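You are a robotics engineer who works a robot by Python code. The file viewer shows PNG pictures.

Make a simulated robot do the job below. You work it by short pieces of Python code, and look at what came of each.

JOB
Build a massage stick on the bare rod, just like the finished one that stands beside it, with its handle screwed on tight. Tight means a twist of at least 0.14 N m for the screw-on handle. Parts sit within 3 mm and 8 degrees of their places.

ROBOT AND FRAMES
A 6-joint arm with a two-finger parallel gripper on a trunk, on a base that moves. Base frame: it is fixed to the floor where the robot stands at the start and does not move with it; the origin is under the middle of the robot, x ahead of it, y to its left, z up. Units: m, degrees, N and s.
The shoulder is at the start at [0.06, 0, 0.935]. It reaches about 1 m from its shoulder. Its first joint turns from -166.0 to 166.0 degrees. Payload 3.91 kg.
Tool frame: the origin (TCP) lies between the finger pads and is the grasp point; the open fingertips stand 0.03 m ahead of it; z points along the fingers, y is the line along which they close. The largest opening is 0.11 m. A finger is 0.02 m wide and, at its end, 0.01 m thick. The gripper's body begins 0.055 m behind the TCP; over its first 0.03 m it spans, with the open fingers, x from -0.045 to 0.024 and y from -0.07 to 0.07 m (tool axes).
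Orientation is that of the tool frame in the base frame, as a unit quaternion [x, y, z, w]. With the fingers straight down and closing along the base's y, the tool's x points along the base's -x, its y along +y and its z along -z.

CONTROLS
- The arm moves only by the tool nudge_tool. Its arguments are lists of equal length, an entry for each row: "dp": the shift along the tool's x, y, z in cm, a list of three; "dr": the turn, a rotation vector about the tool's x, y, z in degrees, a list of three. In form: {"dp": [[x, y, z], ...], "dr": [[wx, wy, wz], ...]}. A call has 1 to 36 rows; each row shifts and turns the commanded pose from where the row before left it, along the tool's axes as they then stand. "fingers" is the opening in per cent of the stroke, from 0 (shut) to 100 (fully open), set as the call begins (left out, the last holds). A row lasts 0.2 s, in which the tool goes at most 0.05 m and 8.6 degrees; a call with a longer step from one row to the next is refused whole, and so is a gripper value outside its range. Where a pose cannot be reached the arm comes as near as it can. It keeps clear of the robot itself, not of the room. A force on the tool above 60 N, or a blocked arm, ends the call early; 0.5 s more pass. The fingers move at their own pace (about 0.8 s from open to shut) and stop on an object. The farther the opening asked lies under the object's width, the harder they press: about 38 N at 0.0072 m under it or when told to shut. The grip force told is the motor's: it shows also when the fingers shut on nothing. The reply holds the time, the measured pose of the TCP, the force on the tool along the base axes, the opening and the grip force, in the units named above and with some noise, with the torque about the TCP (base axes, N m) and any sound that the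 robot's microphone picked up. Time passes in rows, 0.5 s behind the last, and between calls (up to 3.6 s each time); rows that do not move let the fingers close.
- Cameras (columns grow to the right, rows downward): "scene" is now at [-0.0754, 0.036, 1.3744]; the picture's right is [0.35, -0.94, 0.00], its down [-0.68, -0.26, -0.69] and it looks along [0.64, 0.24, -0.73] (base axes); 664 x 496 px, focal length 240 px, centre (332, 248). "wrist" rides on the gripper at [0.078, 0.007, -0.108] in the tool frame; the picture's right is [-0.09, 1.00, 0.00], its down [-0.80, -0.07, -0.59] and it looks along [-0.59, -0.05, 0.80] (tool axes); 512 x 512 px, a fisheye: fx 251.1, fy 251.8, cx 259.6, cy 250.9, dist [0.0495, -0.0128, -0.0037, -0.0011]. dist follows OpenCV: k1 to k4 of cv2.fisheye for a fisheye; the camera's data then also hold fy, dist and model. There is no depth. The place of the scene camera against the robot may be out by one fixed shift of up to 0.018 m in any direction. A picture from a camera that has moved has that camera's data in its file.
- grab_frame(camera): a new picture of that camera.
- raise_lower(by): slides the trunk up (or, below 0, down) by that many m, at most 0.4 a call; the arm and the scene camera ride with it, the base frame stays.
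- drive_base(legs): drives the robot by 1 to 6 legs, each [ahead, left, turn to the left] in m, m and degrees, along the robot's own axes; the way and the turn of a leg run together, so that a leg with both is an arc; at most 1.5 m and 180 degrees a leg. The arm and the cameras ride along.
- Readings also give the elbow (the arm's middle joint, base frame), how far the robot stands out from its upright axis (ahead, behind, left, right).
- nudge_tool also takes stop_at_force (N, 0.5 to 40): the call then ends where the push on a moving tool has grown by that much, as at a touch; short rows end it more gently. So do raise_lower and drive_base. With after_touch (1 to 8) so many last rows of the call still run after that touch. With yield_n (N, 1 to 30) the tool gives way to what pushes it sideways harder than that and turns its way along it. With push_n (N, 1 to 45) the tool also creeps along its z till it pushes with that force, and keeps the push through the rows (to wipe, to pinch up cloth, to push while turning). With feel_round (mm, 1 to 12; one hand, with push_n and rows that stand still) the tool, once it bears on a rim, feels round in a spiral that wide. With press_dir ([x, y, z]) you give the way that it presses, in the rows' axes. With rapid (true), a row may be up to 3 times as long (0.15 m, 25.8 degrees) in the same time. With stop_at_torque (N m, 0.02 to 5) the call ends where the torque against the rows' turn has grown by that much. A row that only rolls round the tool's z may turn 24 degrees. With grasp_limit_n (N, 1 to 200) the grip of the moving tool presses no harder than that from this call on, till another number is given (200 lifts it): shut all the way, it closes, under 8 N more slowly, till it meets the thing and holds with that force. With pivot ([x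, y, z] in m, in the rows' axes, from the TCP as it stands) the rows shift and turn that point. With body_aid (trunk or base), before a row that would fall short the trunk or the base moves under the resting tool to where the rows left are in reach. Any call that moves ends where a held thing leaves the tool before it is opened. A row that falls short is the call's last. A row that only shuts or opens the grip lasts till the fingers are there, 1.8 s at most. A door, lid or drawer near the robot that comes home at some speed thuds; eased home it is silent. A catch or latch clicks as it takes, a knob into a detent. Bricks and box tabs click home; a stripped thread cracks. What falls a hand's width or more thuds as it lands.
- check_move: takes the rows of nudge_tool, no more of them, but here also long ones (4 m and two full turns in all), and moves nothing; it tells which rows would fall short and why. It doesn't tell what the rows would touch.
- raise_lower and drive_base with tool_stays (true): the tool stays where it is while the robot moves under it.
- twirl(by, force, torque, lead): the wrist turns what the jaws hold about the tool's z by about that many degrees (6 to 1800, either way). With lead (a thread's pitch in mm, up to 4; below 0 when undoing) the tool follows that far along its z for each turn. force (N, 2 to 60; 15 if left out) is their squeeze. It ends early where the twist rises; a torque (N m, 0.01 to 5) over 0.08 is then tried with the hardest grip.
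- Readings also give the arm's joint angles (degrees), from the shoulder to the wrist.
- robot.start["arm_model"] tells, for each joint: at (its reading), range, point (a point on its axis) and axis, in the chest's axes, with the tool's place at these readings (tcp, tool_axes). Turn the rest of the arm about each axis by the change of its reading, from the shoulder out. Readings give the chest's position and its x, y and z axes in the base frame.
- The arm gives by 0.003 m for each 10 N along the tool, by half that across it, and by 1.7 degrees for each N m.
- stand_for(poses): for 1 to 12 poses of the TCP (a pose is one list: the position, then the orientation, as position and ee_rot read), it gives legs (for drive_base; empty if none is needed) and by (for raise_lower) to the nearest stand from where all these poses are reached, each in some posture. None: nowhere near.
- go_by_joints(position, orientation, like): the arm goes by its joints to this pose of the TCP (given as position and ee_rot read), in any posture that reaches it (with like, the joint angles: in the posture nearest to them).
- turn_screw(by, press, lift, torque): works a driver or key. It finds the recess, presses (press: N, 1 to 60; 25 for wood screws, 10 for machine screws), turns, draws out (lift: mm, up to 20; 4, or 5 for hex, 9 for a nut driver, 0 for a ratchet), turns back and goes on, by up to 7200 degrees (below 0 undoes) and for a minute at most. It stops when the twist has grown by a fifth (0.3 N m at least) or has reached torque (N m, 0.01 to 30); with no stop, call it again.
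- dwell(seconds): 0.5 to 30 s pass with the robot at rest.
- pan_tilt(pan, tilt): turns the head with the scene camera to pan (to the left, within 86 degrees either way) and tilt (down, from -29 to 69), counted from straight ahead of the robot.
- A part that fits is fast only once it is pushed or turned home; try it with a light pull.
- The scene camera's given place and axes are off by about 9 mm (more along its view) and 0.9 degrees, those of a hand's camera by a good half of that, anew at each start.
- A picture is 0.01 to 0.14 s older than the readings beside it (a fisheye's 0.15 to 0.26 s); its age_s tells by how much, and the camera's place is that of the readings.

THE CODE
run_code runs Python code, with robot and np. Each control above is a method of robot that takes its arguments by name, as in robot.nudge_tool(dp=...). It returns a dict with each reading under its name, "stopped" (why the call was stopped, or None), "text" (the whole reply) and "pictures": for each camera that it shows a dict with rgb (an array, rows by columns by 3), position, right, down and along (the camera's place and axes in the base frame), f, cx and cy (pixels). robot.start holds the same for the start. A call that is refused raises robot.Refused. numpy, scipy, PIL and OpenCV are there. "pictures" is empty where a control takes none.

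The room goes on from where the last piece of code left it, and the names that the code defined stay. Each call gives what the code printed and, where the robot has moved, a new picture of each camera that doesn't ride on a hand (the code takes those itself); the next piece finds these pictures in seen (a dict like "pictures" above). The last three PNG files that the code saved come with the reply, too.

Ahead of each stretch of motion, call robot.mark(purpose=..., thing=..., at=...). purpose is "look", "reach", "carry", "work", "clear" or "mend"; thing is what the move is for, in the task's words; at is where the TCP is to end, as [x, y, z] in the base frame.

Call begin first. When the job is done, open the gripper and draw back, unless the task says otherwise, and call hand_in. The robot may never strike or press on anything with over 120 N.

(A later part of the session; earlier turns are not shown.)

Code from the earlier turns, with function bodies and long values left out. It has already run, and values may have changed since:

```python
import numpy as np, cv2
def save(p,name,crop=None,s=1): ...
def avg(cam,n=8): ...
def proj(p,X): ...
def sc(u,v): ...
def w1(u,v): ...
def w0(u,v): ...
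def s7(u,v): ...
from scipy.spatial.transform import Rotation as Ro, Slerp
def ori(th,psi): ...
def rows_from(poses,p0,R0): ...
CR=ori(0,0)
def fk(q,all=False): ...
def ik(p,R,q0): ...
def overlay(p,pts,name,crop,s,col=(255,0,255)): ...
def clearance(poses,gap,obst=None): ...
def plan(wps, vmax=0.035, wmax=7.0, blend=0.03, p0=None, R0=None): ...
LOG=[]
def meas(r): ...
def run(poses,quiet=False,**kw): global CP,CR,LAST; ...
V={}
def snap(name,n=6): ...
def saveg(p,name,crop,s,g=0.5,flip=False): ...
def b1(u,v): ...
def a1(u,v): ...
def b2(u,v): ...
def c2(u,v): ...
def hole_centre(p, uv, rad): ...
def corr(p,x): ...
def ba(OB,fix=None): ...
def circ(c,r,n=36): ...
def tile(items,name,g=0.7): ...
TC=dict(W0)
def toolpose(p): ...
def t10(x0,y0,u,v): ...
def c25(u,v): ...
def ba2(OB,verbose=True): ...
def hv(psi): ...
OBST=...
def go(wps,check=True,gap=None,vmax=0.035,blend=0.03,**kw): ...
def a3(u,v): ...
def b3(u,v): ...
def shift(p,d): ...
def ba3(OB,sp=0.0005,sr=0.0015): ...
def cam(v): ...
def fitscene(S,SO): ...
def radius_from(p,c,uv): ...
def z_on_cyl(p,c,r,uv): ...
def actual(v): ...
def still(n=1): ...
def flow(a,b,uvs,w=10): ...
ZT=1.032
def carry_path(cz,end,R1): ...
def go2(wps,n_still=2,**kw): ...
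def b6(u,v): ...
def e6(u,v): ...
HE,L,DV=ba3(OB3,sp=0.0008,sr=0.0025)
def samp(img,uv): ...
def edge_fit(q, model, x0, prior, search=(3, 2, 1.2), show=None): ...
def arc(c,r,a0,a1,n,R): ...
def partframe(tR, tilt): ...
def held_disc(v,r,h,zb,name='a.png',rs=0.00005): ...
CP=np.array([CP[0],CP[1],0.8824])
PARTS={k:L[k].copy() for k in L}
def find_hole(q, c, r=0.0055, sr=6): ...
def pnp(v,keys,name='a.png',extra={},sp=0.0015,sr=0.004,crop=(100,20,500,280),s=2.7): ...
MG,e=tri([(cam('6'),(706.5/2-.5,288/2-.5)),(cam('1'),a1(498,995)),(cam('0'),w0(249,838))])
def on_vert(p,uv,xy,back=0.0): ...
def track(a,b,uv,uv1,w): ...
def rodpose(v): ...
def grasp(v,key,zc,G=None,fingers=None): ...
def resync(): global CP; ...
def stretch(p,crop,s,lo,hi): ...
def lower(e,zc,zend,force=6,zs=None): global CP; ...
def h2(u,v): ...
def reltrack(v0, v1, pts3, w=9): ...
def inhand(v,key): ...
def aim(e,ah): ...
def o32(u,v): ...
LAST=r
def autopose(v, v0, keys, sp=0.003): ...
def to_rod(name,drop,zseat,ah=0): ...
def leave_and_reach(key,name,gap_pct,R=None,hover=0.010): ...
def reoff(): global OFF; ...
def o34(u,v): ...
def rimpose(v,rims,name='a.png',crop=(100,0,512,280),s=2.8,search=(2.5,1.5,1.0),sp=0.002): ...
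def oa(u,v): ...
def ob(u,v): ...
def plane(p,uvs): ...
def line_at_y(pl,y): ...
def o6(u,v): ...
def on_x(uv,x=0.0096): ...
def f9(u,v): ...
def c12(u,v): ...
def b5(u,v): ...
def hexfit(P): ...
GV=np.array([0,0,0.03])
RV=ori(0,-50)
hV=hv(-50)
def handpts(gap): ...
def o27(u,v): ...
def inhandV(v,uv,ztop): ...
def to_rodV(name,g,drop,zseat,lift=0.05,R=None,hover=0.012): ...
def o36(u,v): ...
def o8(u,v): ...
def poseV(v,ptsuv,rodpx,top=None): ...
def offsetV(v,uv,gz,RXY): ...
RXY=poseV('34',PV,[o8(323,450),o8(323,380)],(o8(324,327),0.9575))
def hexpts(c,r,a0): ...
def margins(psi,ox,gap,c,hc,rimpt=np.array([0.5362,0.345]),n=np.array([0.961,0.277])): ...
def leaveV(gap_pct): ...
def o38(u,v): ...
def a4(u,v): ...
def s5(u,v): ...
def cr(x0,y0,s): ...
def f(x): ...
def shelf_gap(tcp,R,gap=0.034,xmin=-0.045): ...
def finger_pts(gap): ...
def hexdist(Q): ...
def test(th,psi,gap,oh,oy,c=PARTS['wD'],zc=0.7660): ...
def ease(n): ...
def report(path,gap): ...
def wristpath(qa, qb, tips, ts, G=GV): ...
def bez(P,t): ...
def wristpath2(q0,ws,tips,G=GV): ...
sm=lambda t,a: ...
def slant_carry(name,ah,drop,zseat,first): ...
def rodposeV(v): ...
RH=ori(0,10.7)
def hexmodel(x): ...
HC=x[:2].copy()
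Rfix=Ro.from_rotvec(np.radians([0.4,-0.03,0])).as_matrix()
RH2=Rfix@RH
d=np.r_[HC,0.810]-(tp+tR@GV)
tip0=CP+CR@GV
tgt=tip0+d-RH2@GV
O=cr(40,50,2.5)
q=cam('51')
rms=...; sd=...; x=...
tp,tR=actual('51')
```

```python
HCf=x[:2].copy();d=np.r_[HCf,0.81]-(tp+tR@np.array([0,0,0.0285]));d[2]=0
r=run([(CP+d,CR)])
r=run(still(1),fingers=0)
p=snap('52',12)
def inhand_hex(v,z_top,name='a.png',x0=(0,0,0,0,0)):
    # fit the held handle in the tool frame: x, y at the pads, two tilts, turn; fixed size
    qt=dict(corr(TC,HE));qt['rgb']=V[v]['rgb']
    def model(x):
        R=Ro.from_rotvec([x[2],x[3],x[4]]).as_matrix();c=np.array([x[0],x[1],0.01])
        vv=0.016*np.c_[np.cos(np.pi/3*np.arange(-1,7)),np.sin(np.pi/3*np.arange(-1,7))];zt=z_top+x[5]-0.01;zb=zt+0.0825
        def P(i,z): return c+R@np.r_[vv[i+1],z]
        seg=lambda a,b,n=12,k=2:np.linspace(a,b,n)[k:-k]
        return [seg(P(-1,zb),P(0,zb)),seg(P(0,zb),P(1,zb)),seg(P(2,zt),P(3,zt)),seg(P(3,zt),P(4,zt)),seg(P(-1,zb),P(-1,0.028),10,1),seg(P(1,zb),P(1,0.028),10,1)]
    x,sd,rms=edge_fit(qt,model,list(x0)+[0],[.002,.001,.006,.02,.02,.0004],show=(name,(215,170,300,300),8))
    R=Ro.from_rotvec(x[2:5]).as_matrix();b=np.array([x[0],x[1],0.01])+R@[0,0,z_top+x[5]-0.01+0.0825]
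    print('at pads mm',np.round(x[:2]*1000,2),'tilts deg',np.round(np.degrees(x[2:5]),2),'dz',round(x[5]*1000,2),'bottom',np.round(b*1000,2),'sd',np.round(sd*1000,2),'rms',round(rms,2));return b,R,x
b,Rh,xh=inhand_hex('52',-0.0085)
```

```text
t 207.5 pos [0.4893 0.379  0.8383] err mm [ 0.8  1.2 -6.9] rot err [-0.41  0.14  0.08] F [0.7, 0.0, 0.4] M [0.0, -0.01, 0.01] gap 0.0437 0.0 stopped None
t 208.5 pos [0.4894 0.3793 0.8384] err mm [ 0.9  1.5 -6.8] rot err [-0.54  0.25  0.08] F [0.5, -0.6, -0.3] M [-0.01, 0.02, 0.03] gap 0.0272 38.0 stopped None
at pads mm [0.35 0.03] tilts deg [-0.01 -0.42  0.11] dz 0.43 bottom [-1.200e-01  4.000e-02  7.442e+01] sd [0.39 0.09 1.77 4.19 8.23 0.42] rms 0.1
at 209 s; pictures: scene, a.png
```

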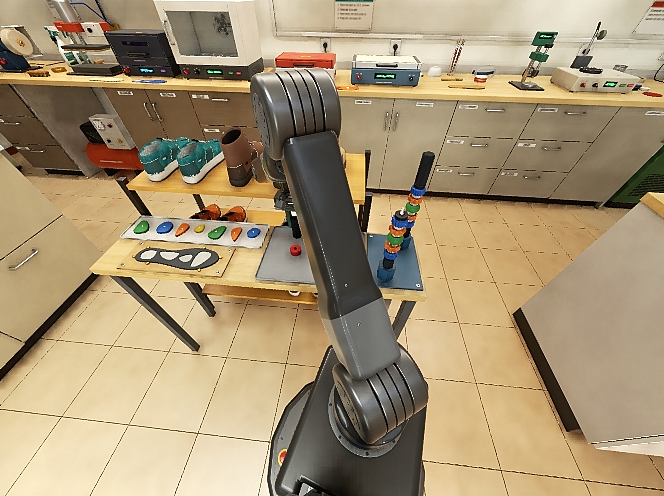

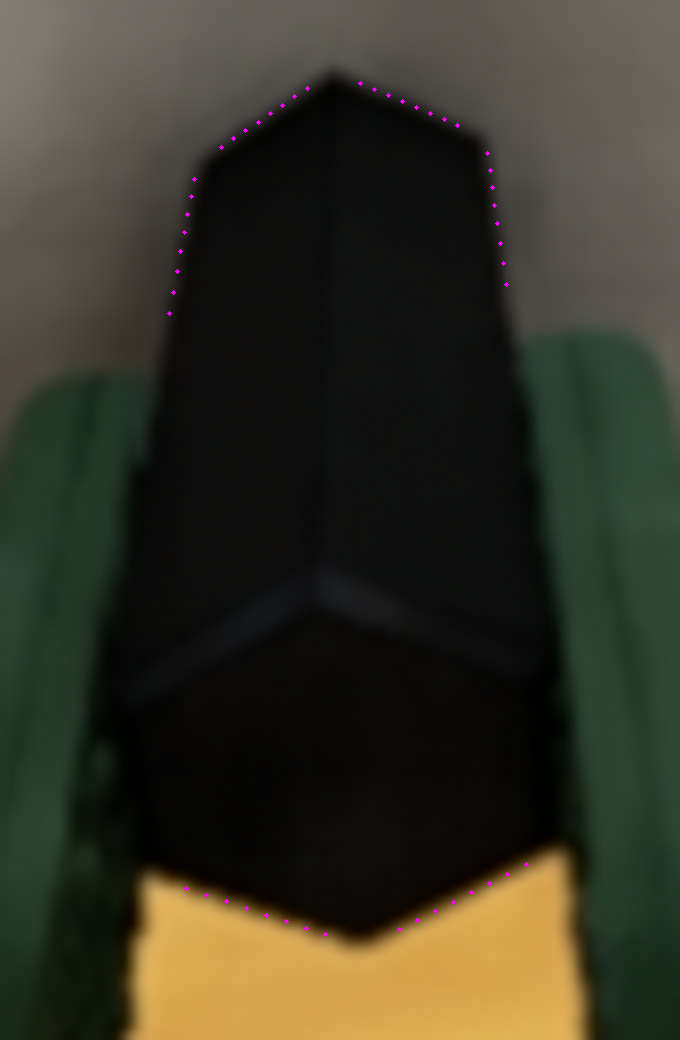

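```python
del OBST['handle']
RV2=Ro.from_rotvec(np.radians([0.4,-0.1,0])).as_matrix()@RV
offrodV=np.array([0.0005,0.0015,-0.0052]);off=np.array([0,0,-0.0068])
endp=np.r_[RXY,ZT+0.010+0.0744]-offrodV
w=[(CP+[-0.014,-0.004,0.055],CR),(endp+[0.005,0.085,0.006],RV2),(endp,RV2)]
path=plan(w);print([tuple(float(x) for x in o[1:3]) for o in report(path[:9],0.028)])
print([np.round(p_+R_@[0,0,0.0744]+offrodV,3).tolist() for p_,R_ in path[-6:]])
robot.mark(purpose='carry',thing='handle',at=[RXY[0],RXY[1],1.102])
r=go2(w,n_still=3)
p=snap('53',12);b,Rh,xh=inhand_hex('53',-0.0081)
rodposeV('53');tp,tR=actual('53');B=tp+tR@b;e=np.r_[RXY-B[:2],0]
print('bottom',np.round(B,4),'rod is ahead %.2f side %.2f'%(e@hV*1000,e@RV[:,1]*1000),'tool z',np.round(tR[:,2],4),'handle axis',np.round(tR@Rh[:,2],4))
overlay(cam('53'),np.vstack([[PARTS['scr1'],PARTS['scr2'],PARTS['scr3']],circ(np.r_[RXY,1.012],.0151),circ(np.r_[RXY,1.002],.019)]),'b.png',(190,90,390,300),5)
```

```text
[(9.3, 5.0), (25.0, 10.0), (53.5, 19.0), (69.4, 26.0), (78.8, 31.0), (92.7, 37.0), (110.4, 43.0), (130.2, 50.0), (151.5, 58.0)]
[[0.432, 0.155, 1.022], [0.428, 0.129, 1.04], [0.425, 0.099, 1.046], [0.423, 0.067, 1.044], [0.422, 0.047, 1.042], [0.422, 0.041, 1.042]]
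20 {}
t 212.6 pos [0.4223 0.0423 1.117 ] err mm [ 1.3  3.6 -4.6] rot err [-0.34 -0.05  0.05] F [-0.4, -0.3, -1.0] M [0.01, 0.02, -0.02] gap 0.0272 38.2 stopped None
at pads mm [-0.45 -0.08] tilts deg [-0.27  0.58 -0.21] dz 0.89 bottom [ 0.21  0.22 75.29] sd [ 0.56  0.11  2.32  7.42 11.18  0.59] rms 0.26
17 features, median res 0.13 [-3.2 -0.5  0. ]
bottom [0.4199 0.0414 1.0418] rod is ahead 2.01 side 0.51 tool z [ 0.0022  0.0011 -1.    ] handle axis [-7.000e-04  1.190e-02 -9.999e-01]
at 213 s; pictures: scene, a.png, b.png
```

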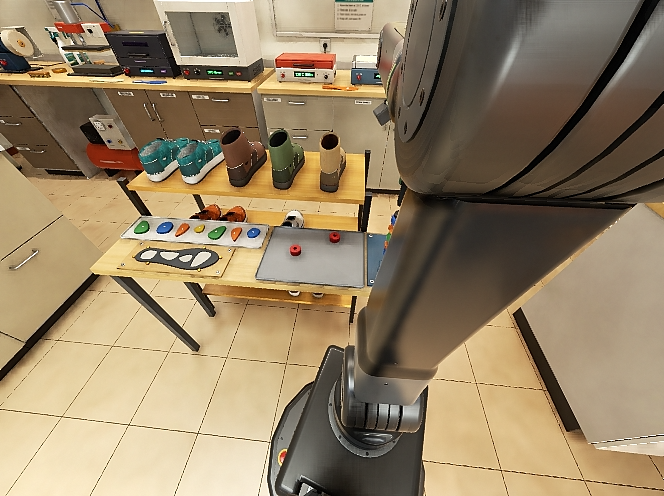

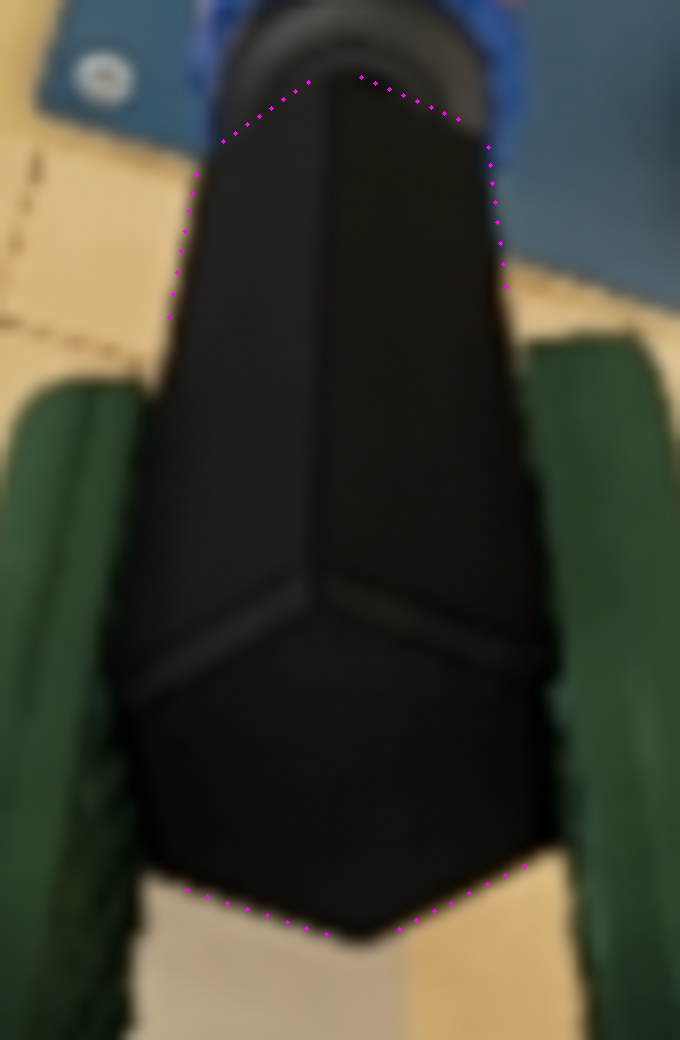

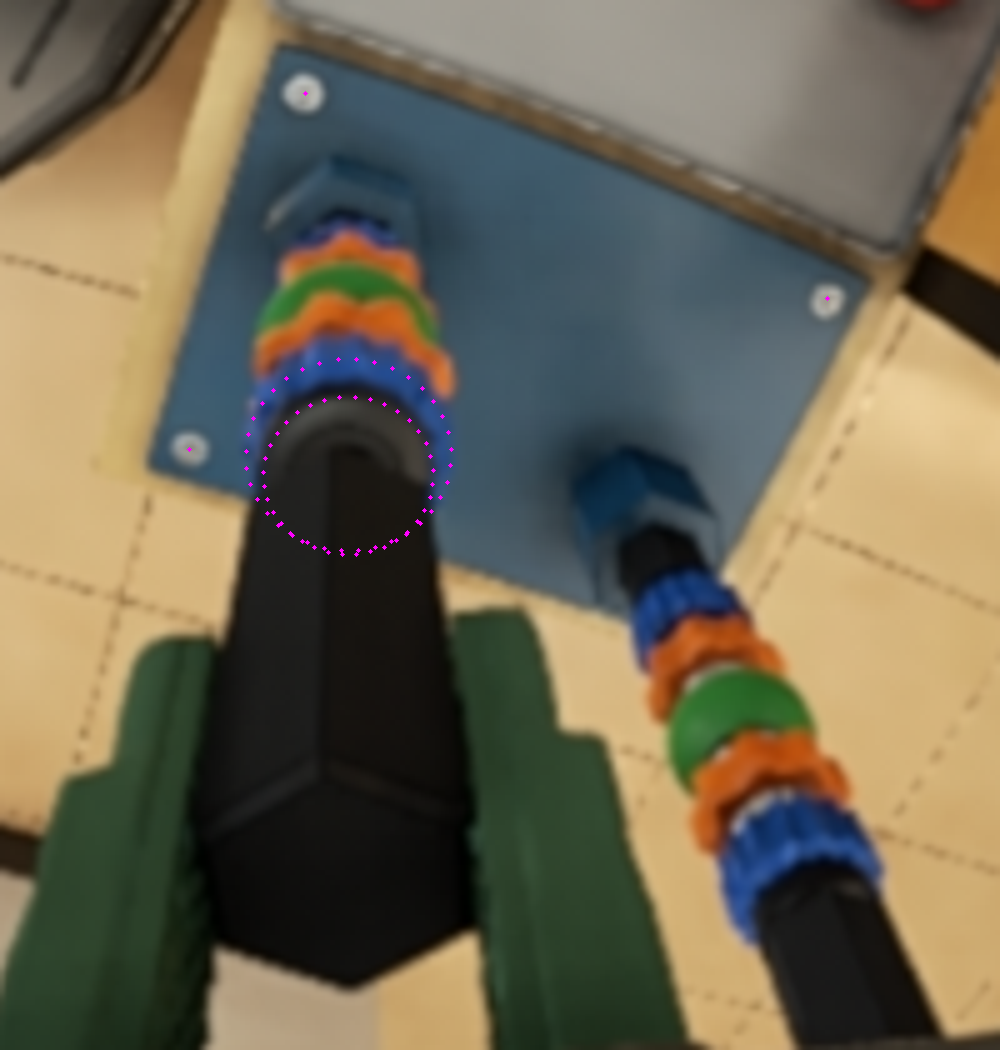

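```python
b=np.array([-0.0001,0,0.0744]);B=tp+tR@b;e=np.r_[RXY-B[:2],0];print(np.round(e*1000,2),B)
zs=[0.002,0.004,0.006,0.008,0.0095,0.011,0.0125,0.014,0.0155,0.017,0.0185,0.020,0.022,0.024]
p0=CP.copy();mp0=np.array(LAST['position']);path=[(p0+e*min(1,(i+1)/2)-[0,0,z],CR) for i,z in enumerate(zs)]
r=run(path,stop_at_force=4);went=mp0[2]-r['position'][2];print('went',went)
if r['stopped']: CP=CP.copy();CP[2]=p0[2]-went
p=snap('54',12);rodposeV('54');tp,tR=actual('54');B=tp+tR@b;e=np.r_[RXY-B[:2],0]
print('bottom',np.round(B,4),'rod is ahead %.2f side %.2f'%(e@hV*1000,e@RV[:,1]*1000),'tool z',np.round(tR[:,2],4))
saveg(p,'b.png',(190,90,390,300),5,0.7)
```

```text
[ 1.66 -0.83  0.  ] [0.41988985 0.04103983 1.04264601]
t 216.1 pos [0.424  0.04   1.0967] err mm [ 1.3  2.1 -0.9] rot err [-0.4   0.1   0.05] F [-0.2, -0.7, 0.9] M [-0.03, 0.04, -0.01] gap 0.0272 37.7 stopped stopped in row 14: the force on the tool changed by as much as was asked; the commanded pose now lies on the row's line, as far along as the tool got
time_s: 216.1
position: [0.424, 0.04, 1.0967]
ee_rot: [0.422, 0.906, 0.0, 0.0]
ft_force: [-0.2, -0.7, 0.9]
moment: [-0.03, 0.04, -0.01]
finger_gap: 0.0272
grip_force: 37.7
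joint angles: [-16.6, 7.1, 0.0, 85.5, 0.0, 87.5, 66.5]
elbow: [0.0641, 0.0001, 1.3679]
joints allow a turn about the tool's z of: [100.0, -230.0]
trunk travel left (down, up): [-0.35, 0.19]
robot x, y, heading: [-0.0019, -0.0013, 0.1]
stands out: [0.483, 0.28, 0.28, 0.28]
chest position: [-0.0003, -0.0, 0.9344]
chest axes: [[1.0, 0.0, -0.0002], [0.0, 1.0, -0.0001], [0.0002, 0.0001, 1.0]]
head pan, tilt: [20.8, 46.6]
stopped in row 14: the force on the tool changed by as much as was asked; the commanded pose now lies on the row's line, as far along as the tool got
went 0.020299999999999985
17 features, median res 0.08 [-3.2  0.3  0.7]
bottom [0.4211 0.0409 1.0225] rod is ahead 0.87 side -0.11 tool z [ 2.e-03 -6.e-04 -1.e+00]
at 216 s; pictures: scene, b.png
```

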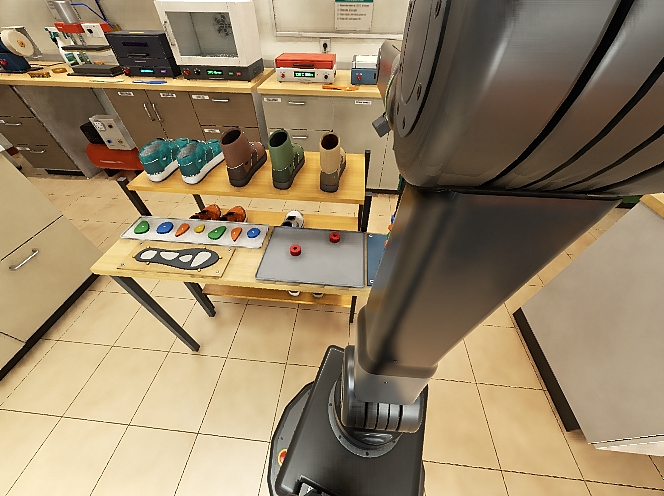

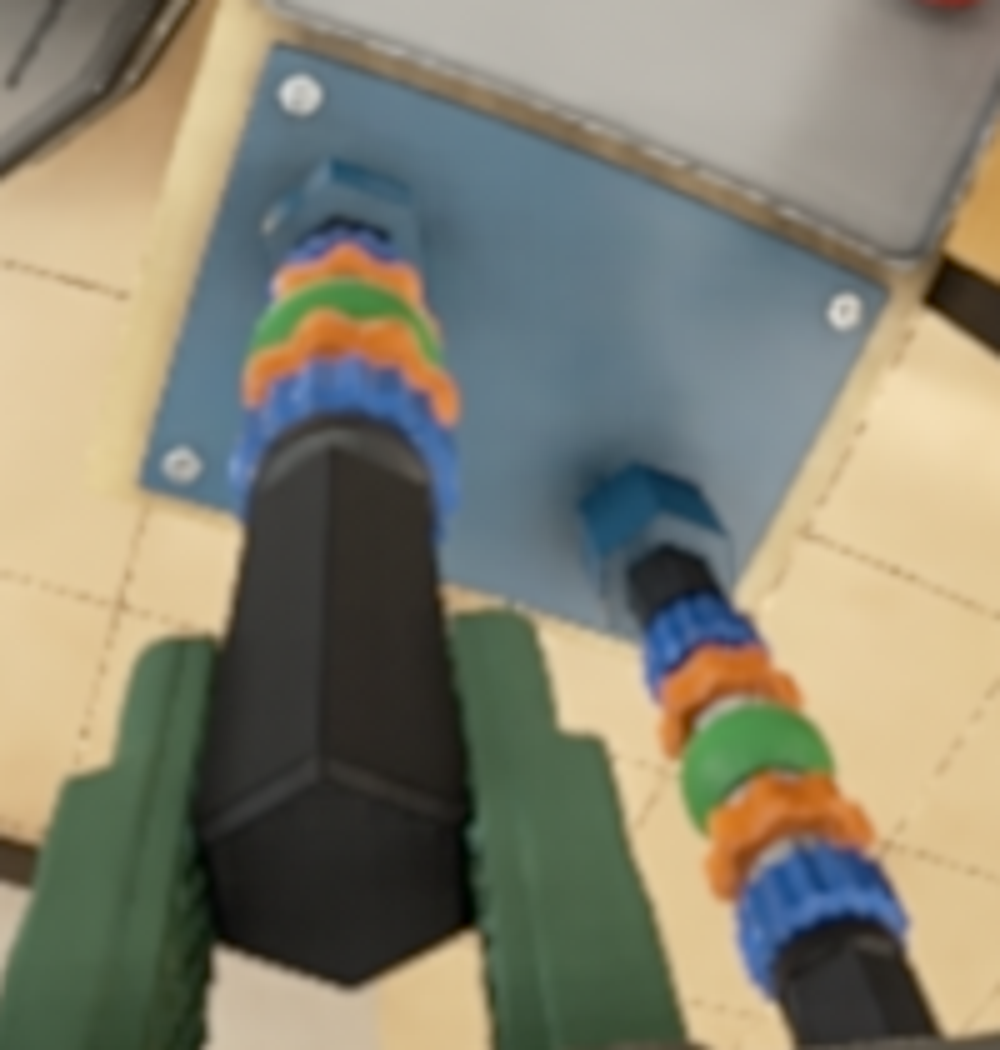

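```python
robot.mark(purpose='work',thing='handle',at=[RXY[0],RXY[1],1.089])
r=robot.twirl(by=360,force=15,torque=0.07,lead=1.75);LAST=r;LOG.append(r);print(r['text'])
CP,CR=meas(r)
p=snap('55',10);save(p,'b.png',None,2)
```

```text
time_s: 242.1
position: [0.4228, 0.0418, 1.0944]
ee_rot: [0.424, 0.906, -0.001, -0.001]
ft_force: [0.0, 0.2, -0.6]
mean force: [-0.03, -0.07, 0.31]
moment: [0.01, -0.01, 0.0]
finger_gap: 0.0423
grip_force: 0.1
joint angles: [-16.7, 7.1, 0.0, 85.9, -0.1, 87.2, 67.0]
elbow: [0.0641, 0.0001, 1.3679]
trunk travel left (down, up): [-0.35, 0.19]
robot x, y, heading: [-0.0019, -0.0013, 0.1]
stands out: [0.482, 0.28, 0.28, 0.28]
chest position: [-0.0002, 0.0001, 0.9344]
chest axes: [[1.0, 0.0, -0.0003], [0.0, 1.0, -0.0002], [0.0003, 0.0002, 1.0]]
head pan, tilt: [20.8, 46.6]
fingers rolled: 360.0
strokes: 3
at 242 s; pictures: scene, b.png
```

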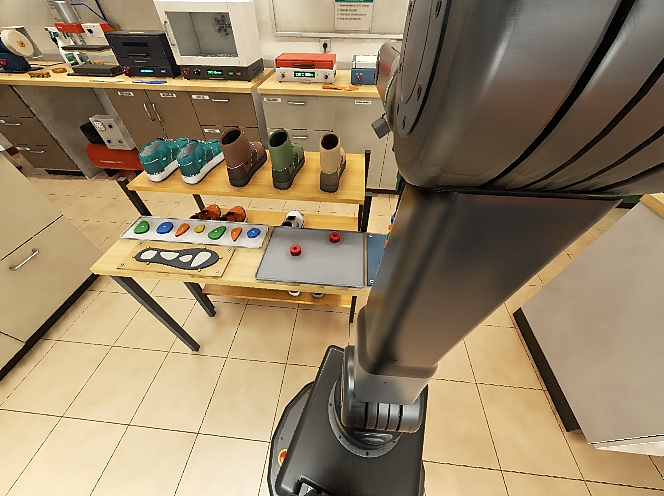

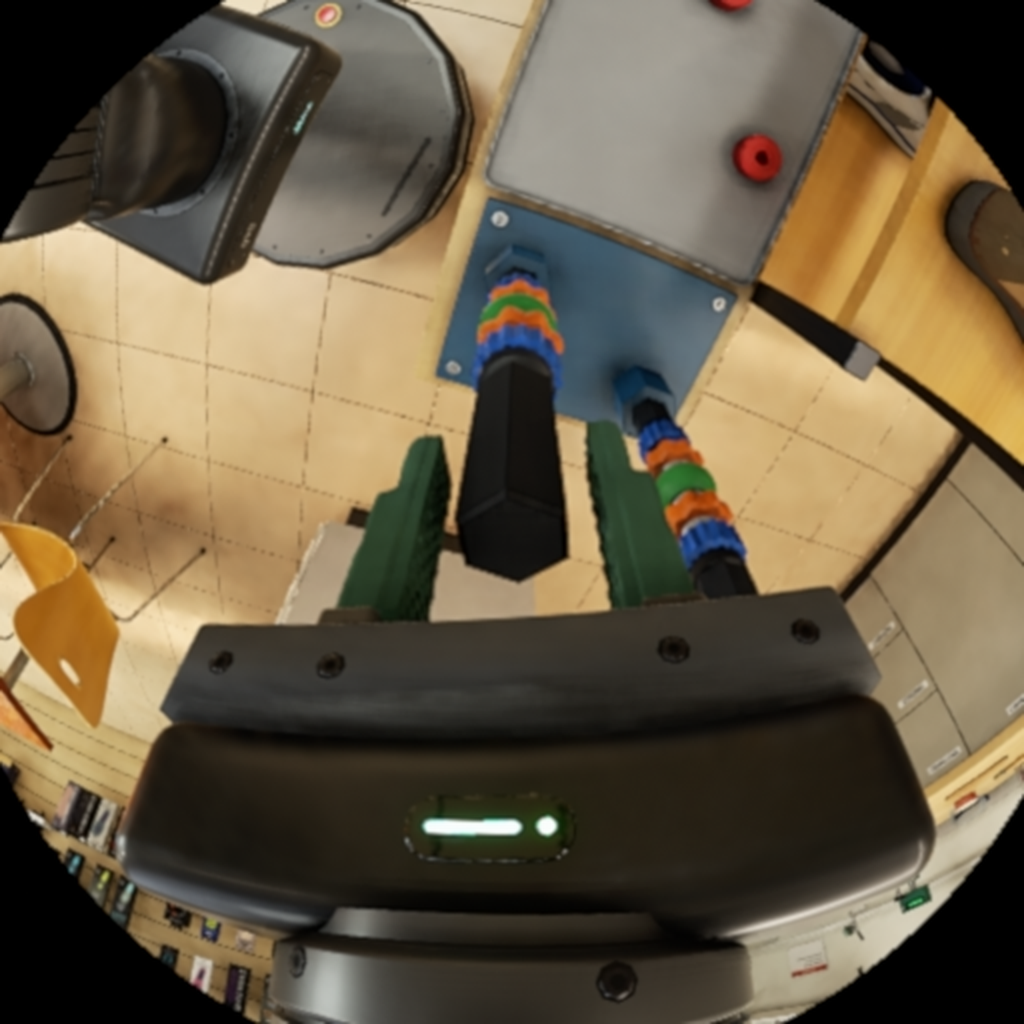

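```python
def handle_height(v,name='a.png'):
    rodposeV(v);q=cam(v);tp,tR=actual(v)
    a0=np.arctan2(tR[1,0],tR[0,0])
    def model(x):
        a=a0+x[3]+np.pi/3*np.arange(7);vv=RXY+x[:2]+0.016*np.c_[np.cos(a),np.sin(a)];seg=lambda p_,q_,n=12,k=2:np.linspace(p_,q_,n)[k:-k]
        return [seg(np.r_[vv[i],x[2]],np.r_[vv[i+1],x[2]]) for i in(2,3)]+[seg(np.r_[vv[i],x[2]-0.055],np.r_[vv[i],x[2]-0.004],16,1) for i in(1,5)]
    x,sd,rms=edge_fit(q,model,[0,0,tp[2]+0.008,0],[.0003,.0003,.004,.2],search=(4,2,1.2),show=(name,(215,160,300,300),7))
    print('handle top',round(x[2],4),'bottom',round(x[2]-0.0825,4),'xy off',np.round(x[:2]*1000,2),'turn',round(np.degrees(x[3]),1),'tcp',np.round(tp,4),'tcp off mm',np.round((tp[:2]-RXY)*1000,2),'rms',round(rms,2));return x
x54=handle_height('54');x55=handle_height('55')
saveg(V['41'],'b.png',(335,230,400,305),12,0.6)
q=cam('6');print('model handle top',z_on_cyl(q,MG,0.0145,h2(748,583)))
```

```text
17 features, median res 0.08 [-3.2  0.3  0.7]
handle top 1.1073 bottom 1.0248 xy off [-2.36  2.94] turn 0.5 tcp [0.4209 0.0411 1.0969] tcp off mm [-0.69  0.85] rms 0.37
17 features, median res 0.06 [-2.   0.2  0.5]
handle top 1.1029 bottom 1.0204 xy off [-0.16 -0.79] turn -0.7 tcp [0.4207 0.0413 1.0948] tcp off mm [-0.83  1.06] rms 0.15
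model handle top 1.1018513642214869
at 242 s; pictures: a.png, b.png
```

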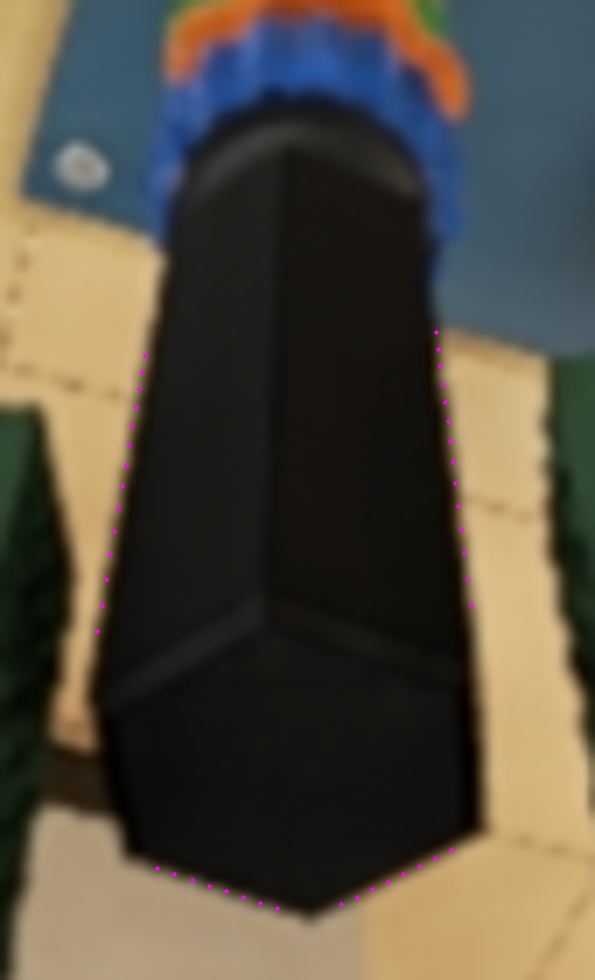

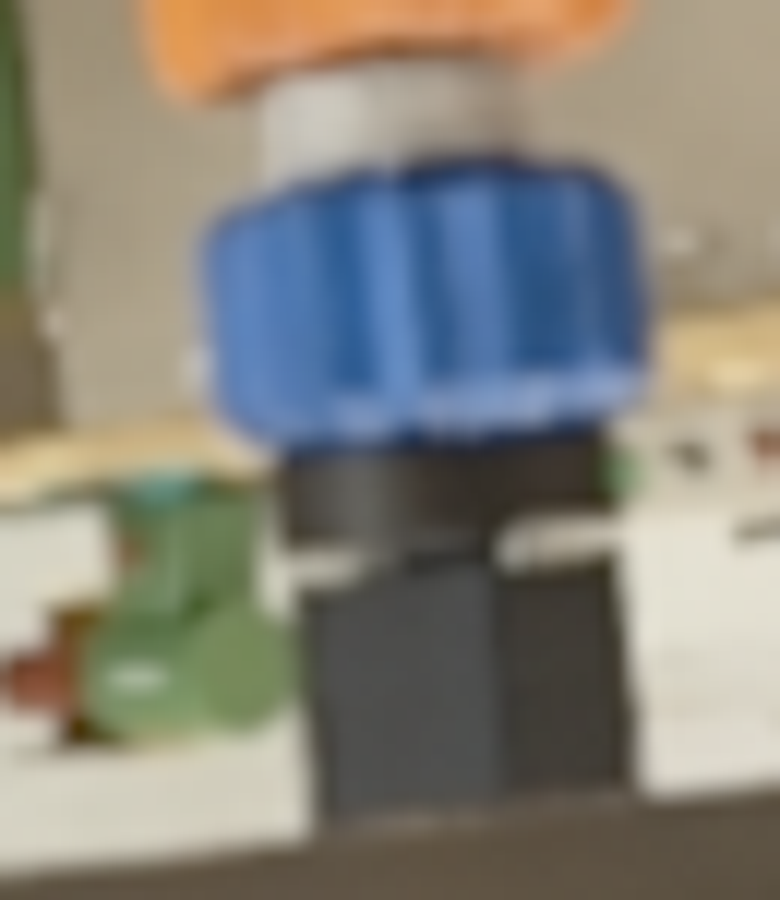

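```python
r=robot.twirl(by=1800,force=15,torque=0.22,lead=1.75);LAST=r;LOG.append(r);print(r['text'])
CP,CR=meas(r)
p=snap('56',10);save(p,'b.png',None,2)
```

```text
time_s: 302.0
position: [0.4248, 0.0403, 1.0904]
ee_rot: [0.908, 0.419, -0.002, 0.003]
ft_force: [-0.3, 0.3, -0.5]
mean force: [-0.16, -0.05, 0.05]
moment: [0.0, 0.01, -0.01]
finger_gap: 0.0423
grip_force: 0.1
joint angles: [-16.7, 7.1, 0.0, 86.5, -0.4, 86.5, 147.0]
elbow: [0.0641, 0.0001, 1.3679]
trunk travel left (down, up): [-0.35, 0.19]
robot x, y, heading: [-0.0019, -0.0013, 0.1]
stands out: [0.505, 0.28, 0.28, 0.28]
chest position: [-0.0002, 0.0001, 0.9344]
chest axes: [[1.0, 0.0, -0.0003], [0.0, 1.0, -0.0002], [0.0003, 0.0002, 1.0]]
head pan, tilt: [20.8, 46.6]
fingers rolled: 980.0
strokes: 6
at 302 s; pictures: scene, b.png
```

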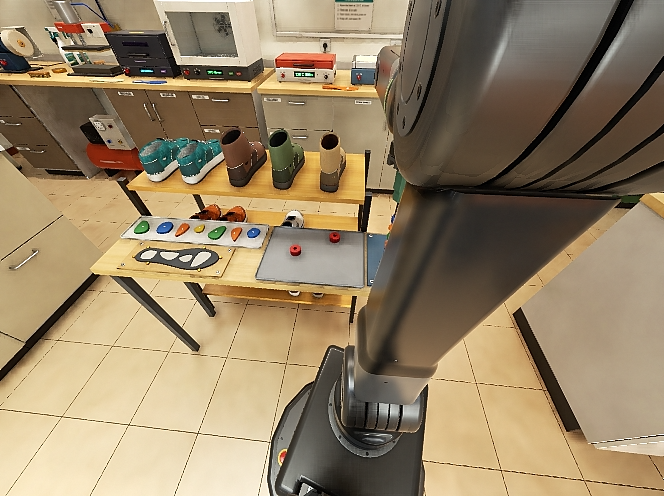

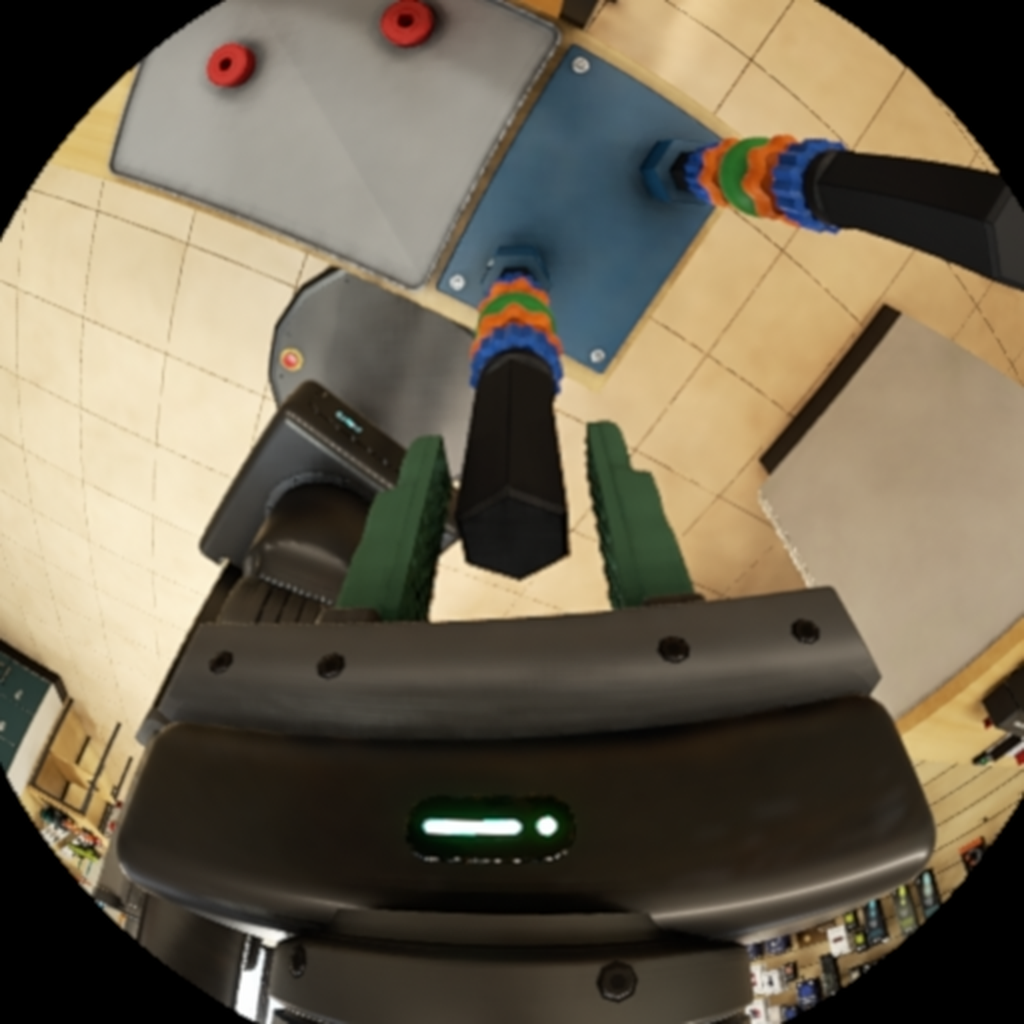

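```python
print({k:v for k,v in r.items() if k not in('text','pictures')})
obs=pnp('56',[],extra={'redB':h2(225,64),'redA':h2(405,20),'scr2':h2(581,65),'scr1':h2(457,282),'scr3':h2(598,356)},sp=0.002)
def handle_height(v,name='a.png'):
    q=cam(v);tp,tR=actual(v)
    a0=np.arctan2(tR[1,0],tR[0,0])
    def model(x):
        a=a0+x[3]+np.pi/3*np.arange(7);vv=RXY+x[:2]+0.016*np.c_[np.cos(a),np.sin(a)];seg=lambda p_,q_,n=12,k=2:np.linspace(p_,q_,n)[k:-k]
        return [seg(np.r_[vv[i],x[2]],np.r_[vv[i+1],x[2]]) for i in(2,3)]+[seg(np.r_[vv[i],x[2]-0.055],np.r_[vv[i],x[2]-0.004],16,1) for i in(1,5)]
    x,sd,rms=edge_fit(q,model,[0,0,tp[2]+0.008,0],[.0003,.0003,.004,.2],search=(4,2,1.2),show=(name,(215,160,300,300),7))
    print('handle top',round(x[2],4),'bottom',round(x[2]-0.0825,4),'xy off',np.round(x[:2]*1000,2),'turn',round(np.degrees(x[3]),1),'tcp',np.round(tp,4),'rms',round(rms,2));return x
handle_height('56')
```

```text
{'stopped': None, 'time_s': 302.0, 'position': [0.4248, 0.0403, 1.0904], 'ee_rot': [0.908, 0.419, -0.002, 0.003], 'ft_force': [-0.3, 0.3, -0.5], 'mean force': [-0.16, -0.05, 0.05], 'moment': [0.0, 0.01, -0.01], 'finger_gap': 0.0423, 'grip_force': 0.1, 'joint angles': [-16.7, 7.1, 0.0, 86.5, -0.4, 86.5, 147.0], 'elbow': [0.0641, 0.0001, 1.3679], 'trunk travel left (down, up)': [-0.35, 0.19], 'robot x, y, heading': [-0.0019, -0.0013, 0.1], 'stands out': [0.505, 0.28, 0.28, 0.28], 'chest position': [-0.0002, 0.0001, 0.9344], 'chest axes': [[1.0, 0.0, -0.0003], [0.0, 1.0, -0.0002], [0.0003, 0.0002, 1.0]], 'head pan, tilt': [20.8, 46.6], 'fingers rolled': 980.0, 'strokes': 6}
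pose fix [-0.2  0.8  0.1] [ 0.02  0.09 -0.2 ] {'redB': [-0.0, -0.2], 'redA': [0.3, 0.1], 'scr2': [-0.8, -0.2], 'scr1': [0.1, 0.0], 'scr3': [-0.0, 0.2]}
corner minus commanded corner mm [-2.5  0.2  0.1] rot [ 0.06 -0.07 -0.05]
handle top 1.099 bottom 1.0165 xy off [-0.09 -0.06] turn 0.2 tcp [0.4223 0.0404 1.0905] rms 0.14
at 302 s; pictures: a.png
```

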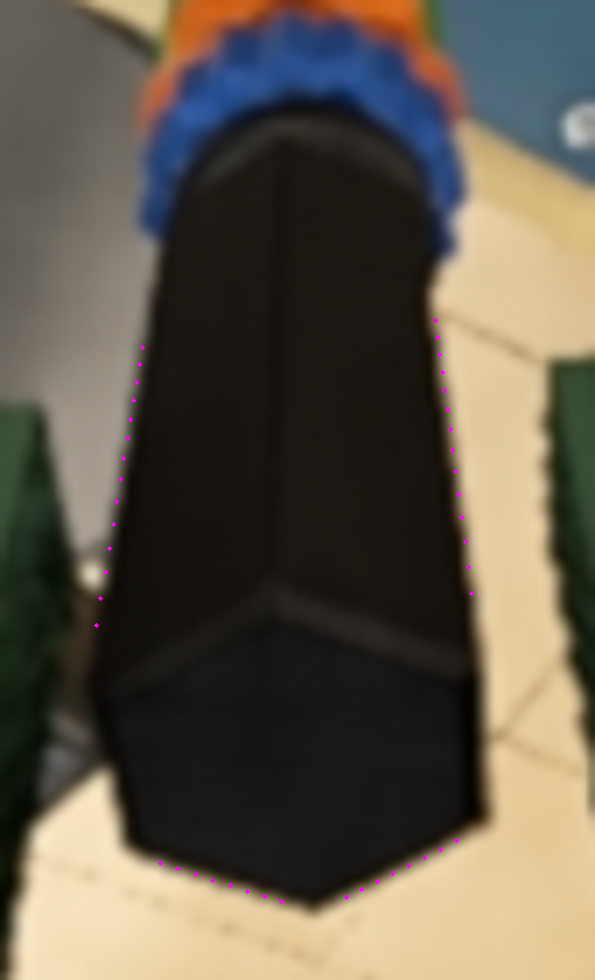

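```python
v=snap('pre_final',6); save(v,'w_pre.png',None,2) if False else None
from PIL import Image
Image.fromarray(np.clip(v['rgb'],0,255).astype(np.uint8)).resize((1024,1024),Image.LANCZOS).save('w_pre.png')
s=avg('scene',6); S_pre=s
Image.fromarray(np.clip(s['rgb'],0,255).astype(np.uint8)).resize((1328,992),Image.LANCZOS).save('s_pre.png')
for r in LOG[-4:]: print(r['time_s'],r['position'],r['moment'],r.get('fingers rolled'),r['stopped'])
```

```text
212.6 [0.4223, 0.0423, 1.117] [0.01, 0.02, -0.02] None None
216.1 [0.424, 0.04, 1.0967] [-0.03, 0.04, -0.01] None stopped in row 14: the force on the tool changed by as much as was asked; the commanded pose now lies on the row's line, as far along as the tool got
242.1 [0.4228, 0.0418, 1.0944] [0.01, -0.01, 0.0] 360.0 None
302.0 [0.4248, 0.0403, 1.0904] [0.0, 0.01, -0.01] 980.0 None
at 302 s; pictures: w_pre.png, s_pre.png
```

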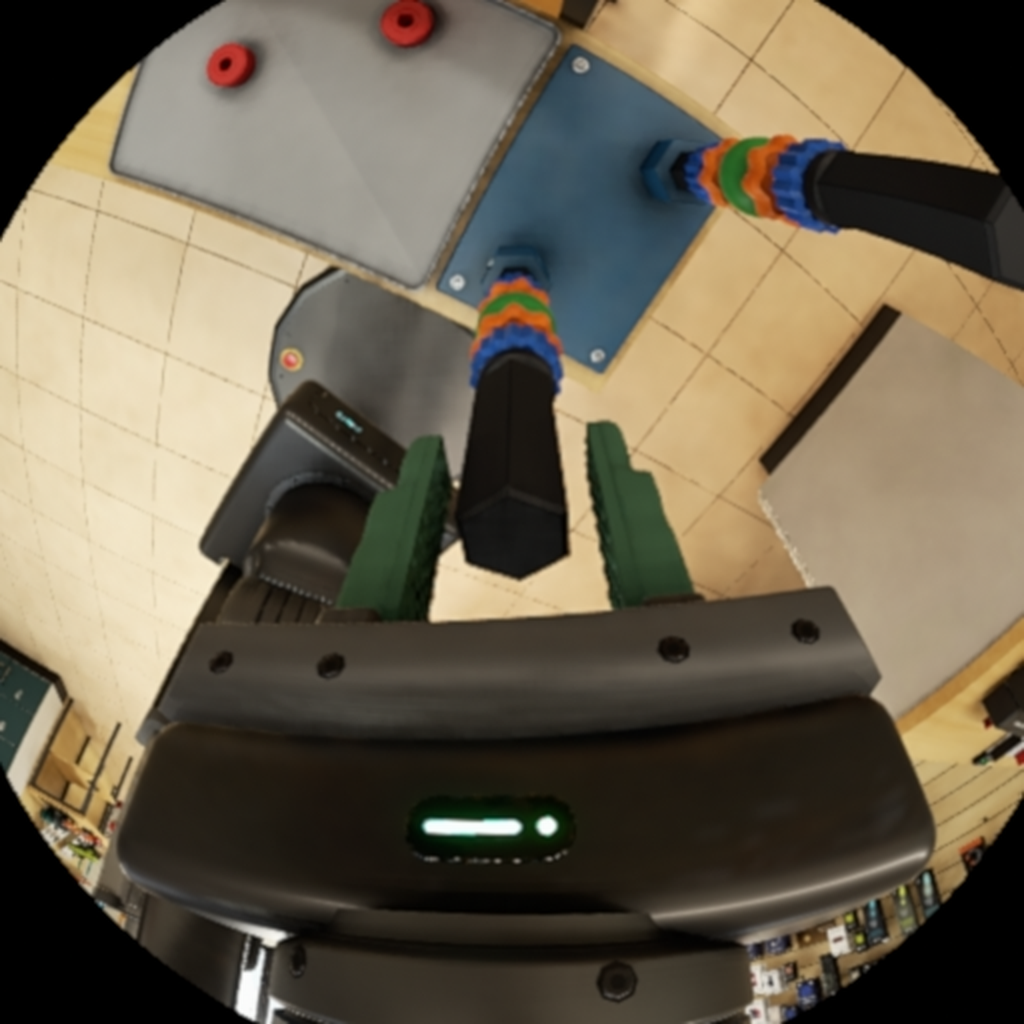

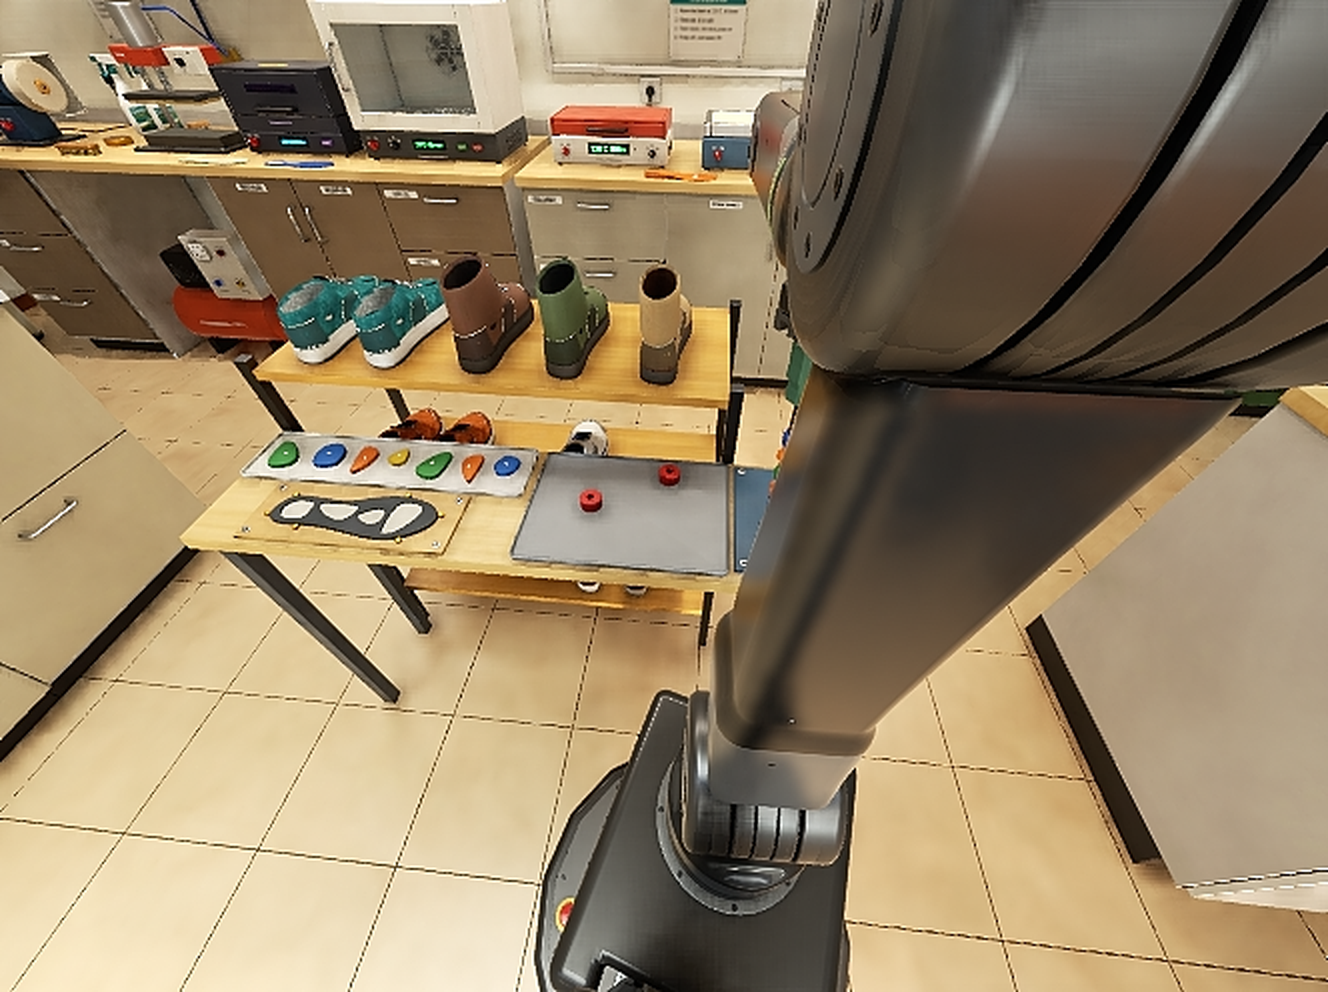

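```python
robot.mark(purpose='work',thing='screw-on handle',at=[0.4245,0.0403,1.088])
r=robot.twirl(by=1080,force=15,torque=0.22,lead=1.5); LAST=r; LOG.append(r)
print(r['text'])
CP,CR=meas(r)
v=snap('tw3',6)
Image.fromarray(np.clip(v['rgb'],0,255).astype(np.uint8)).resize((1024,1024),Image.LANCZOS).save('w.png')
try: handle_height(v)
except Exception as e: print(e)
```

```text
time_s: 336.4
position: [0.4248, 0.041, 1.0893]
ee_rot: [0.859, -0.511, 0.0, 0.005]
ft_force: [0.3, 0.0, 0.9]
mean force: [0.06, 0.21, 0.01]
moment: [-0.04, -0.02, -0.01]
finger_gap: 0.0433
grip_force: 0.2
joint angles: [-16.8, 7.3, 0.0, 86.6, -0.4, 86.5, -101.6]
elbow: [0.0639, -0.001, 1.3717]
trunk travel left (down, up): [-0.35, 0.19]
robot x, y, heading: [-0.0019, -0.0013, 0.1]
stands out: [0.485, 0.28, 0.28, 0.28]
chest position: [-0.0002, 0.0001, 0.9344]
chest axes: [[1.0, 0.0, -0.0003], [0.0, 1.0, -0.0002], [0.0003, 0.0002, 1.0]]
head pan, tilt: [20.8, 46.6]
fingers rolled: 92.0
strokes: 3
stopped: the twist at the wrist rose to the torque asked for
unhashable type: 'dict'
at 336 s; pictures: scene, w.png
```

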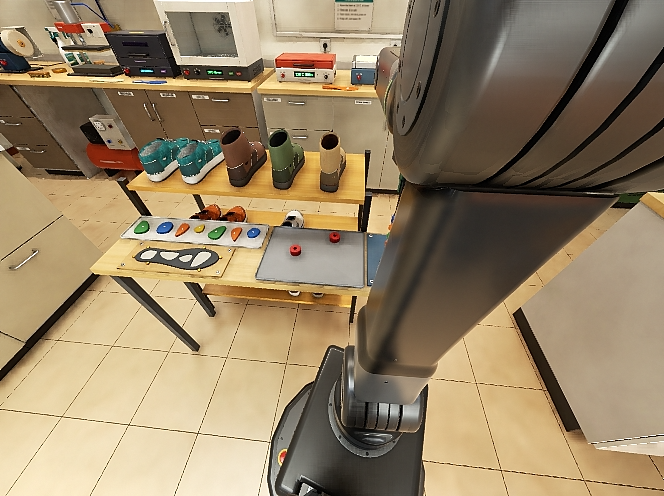

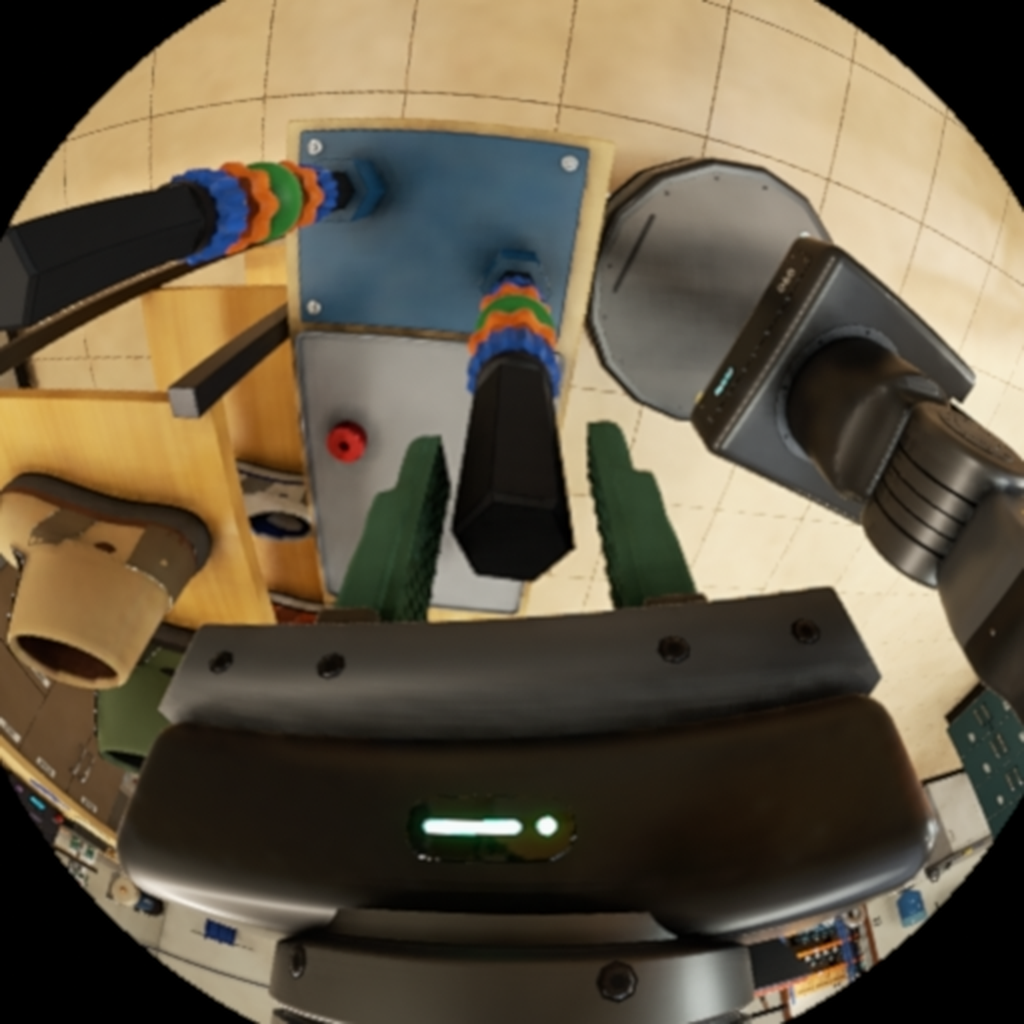

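```python
q=cam('tw3')
for k in ['scr1','scr2','scr3','redA','redB']: print(k,np.round(proj(q,PARTS[k]),1))
saveg(V['tw3'],'a.png',(0,40,320,300),3.6,0.55)
saveg(V['tw3'],'b.png',(205,115,305,305),6,0.45)
```

```text
scr1 [271.6 163.7]
scr2 [156.7 154.1]
scr3 [284.8  81.7]
redA [171.8 222.7]
redB [209.2 276.1]
at 336 s; pictures: a.png, b.png
```

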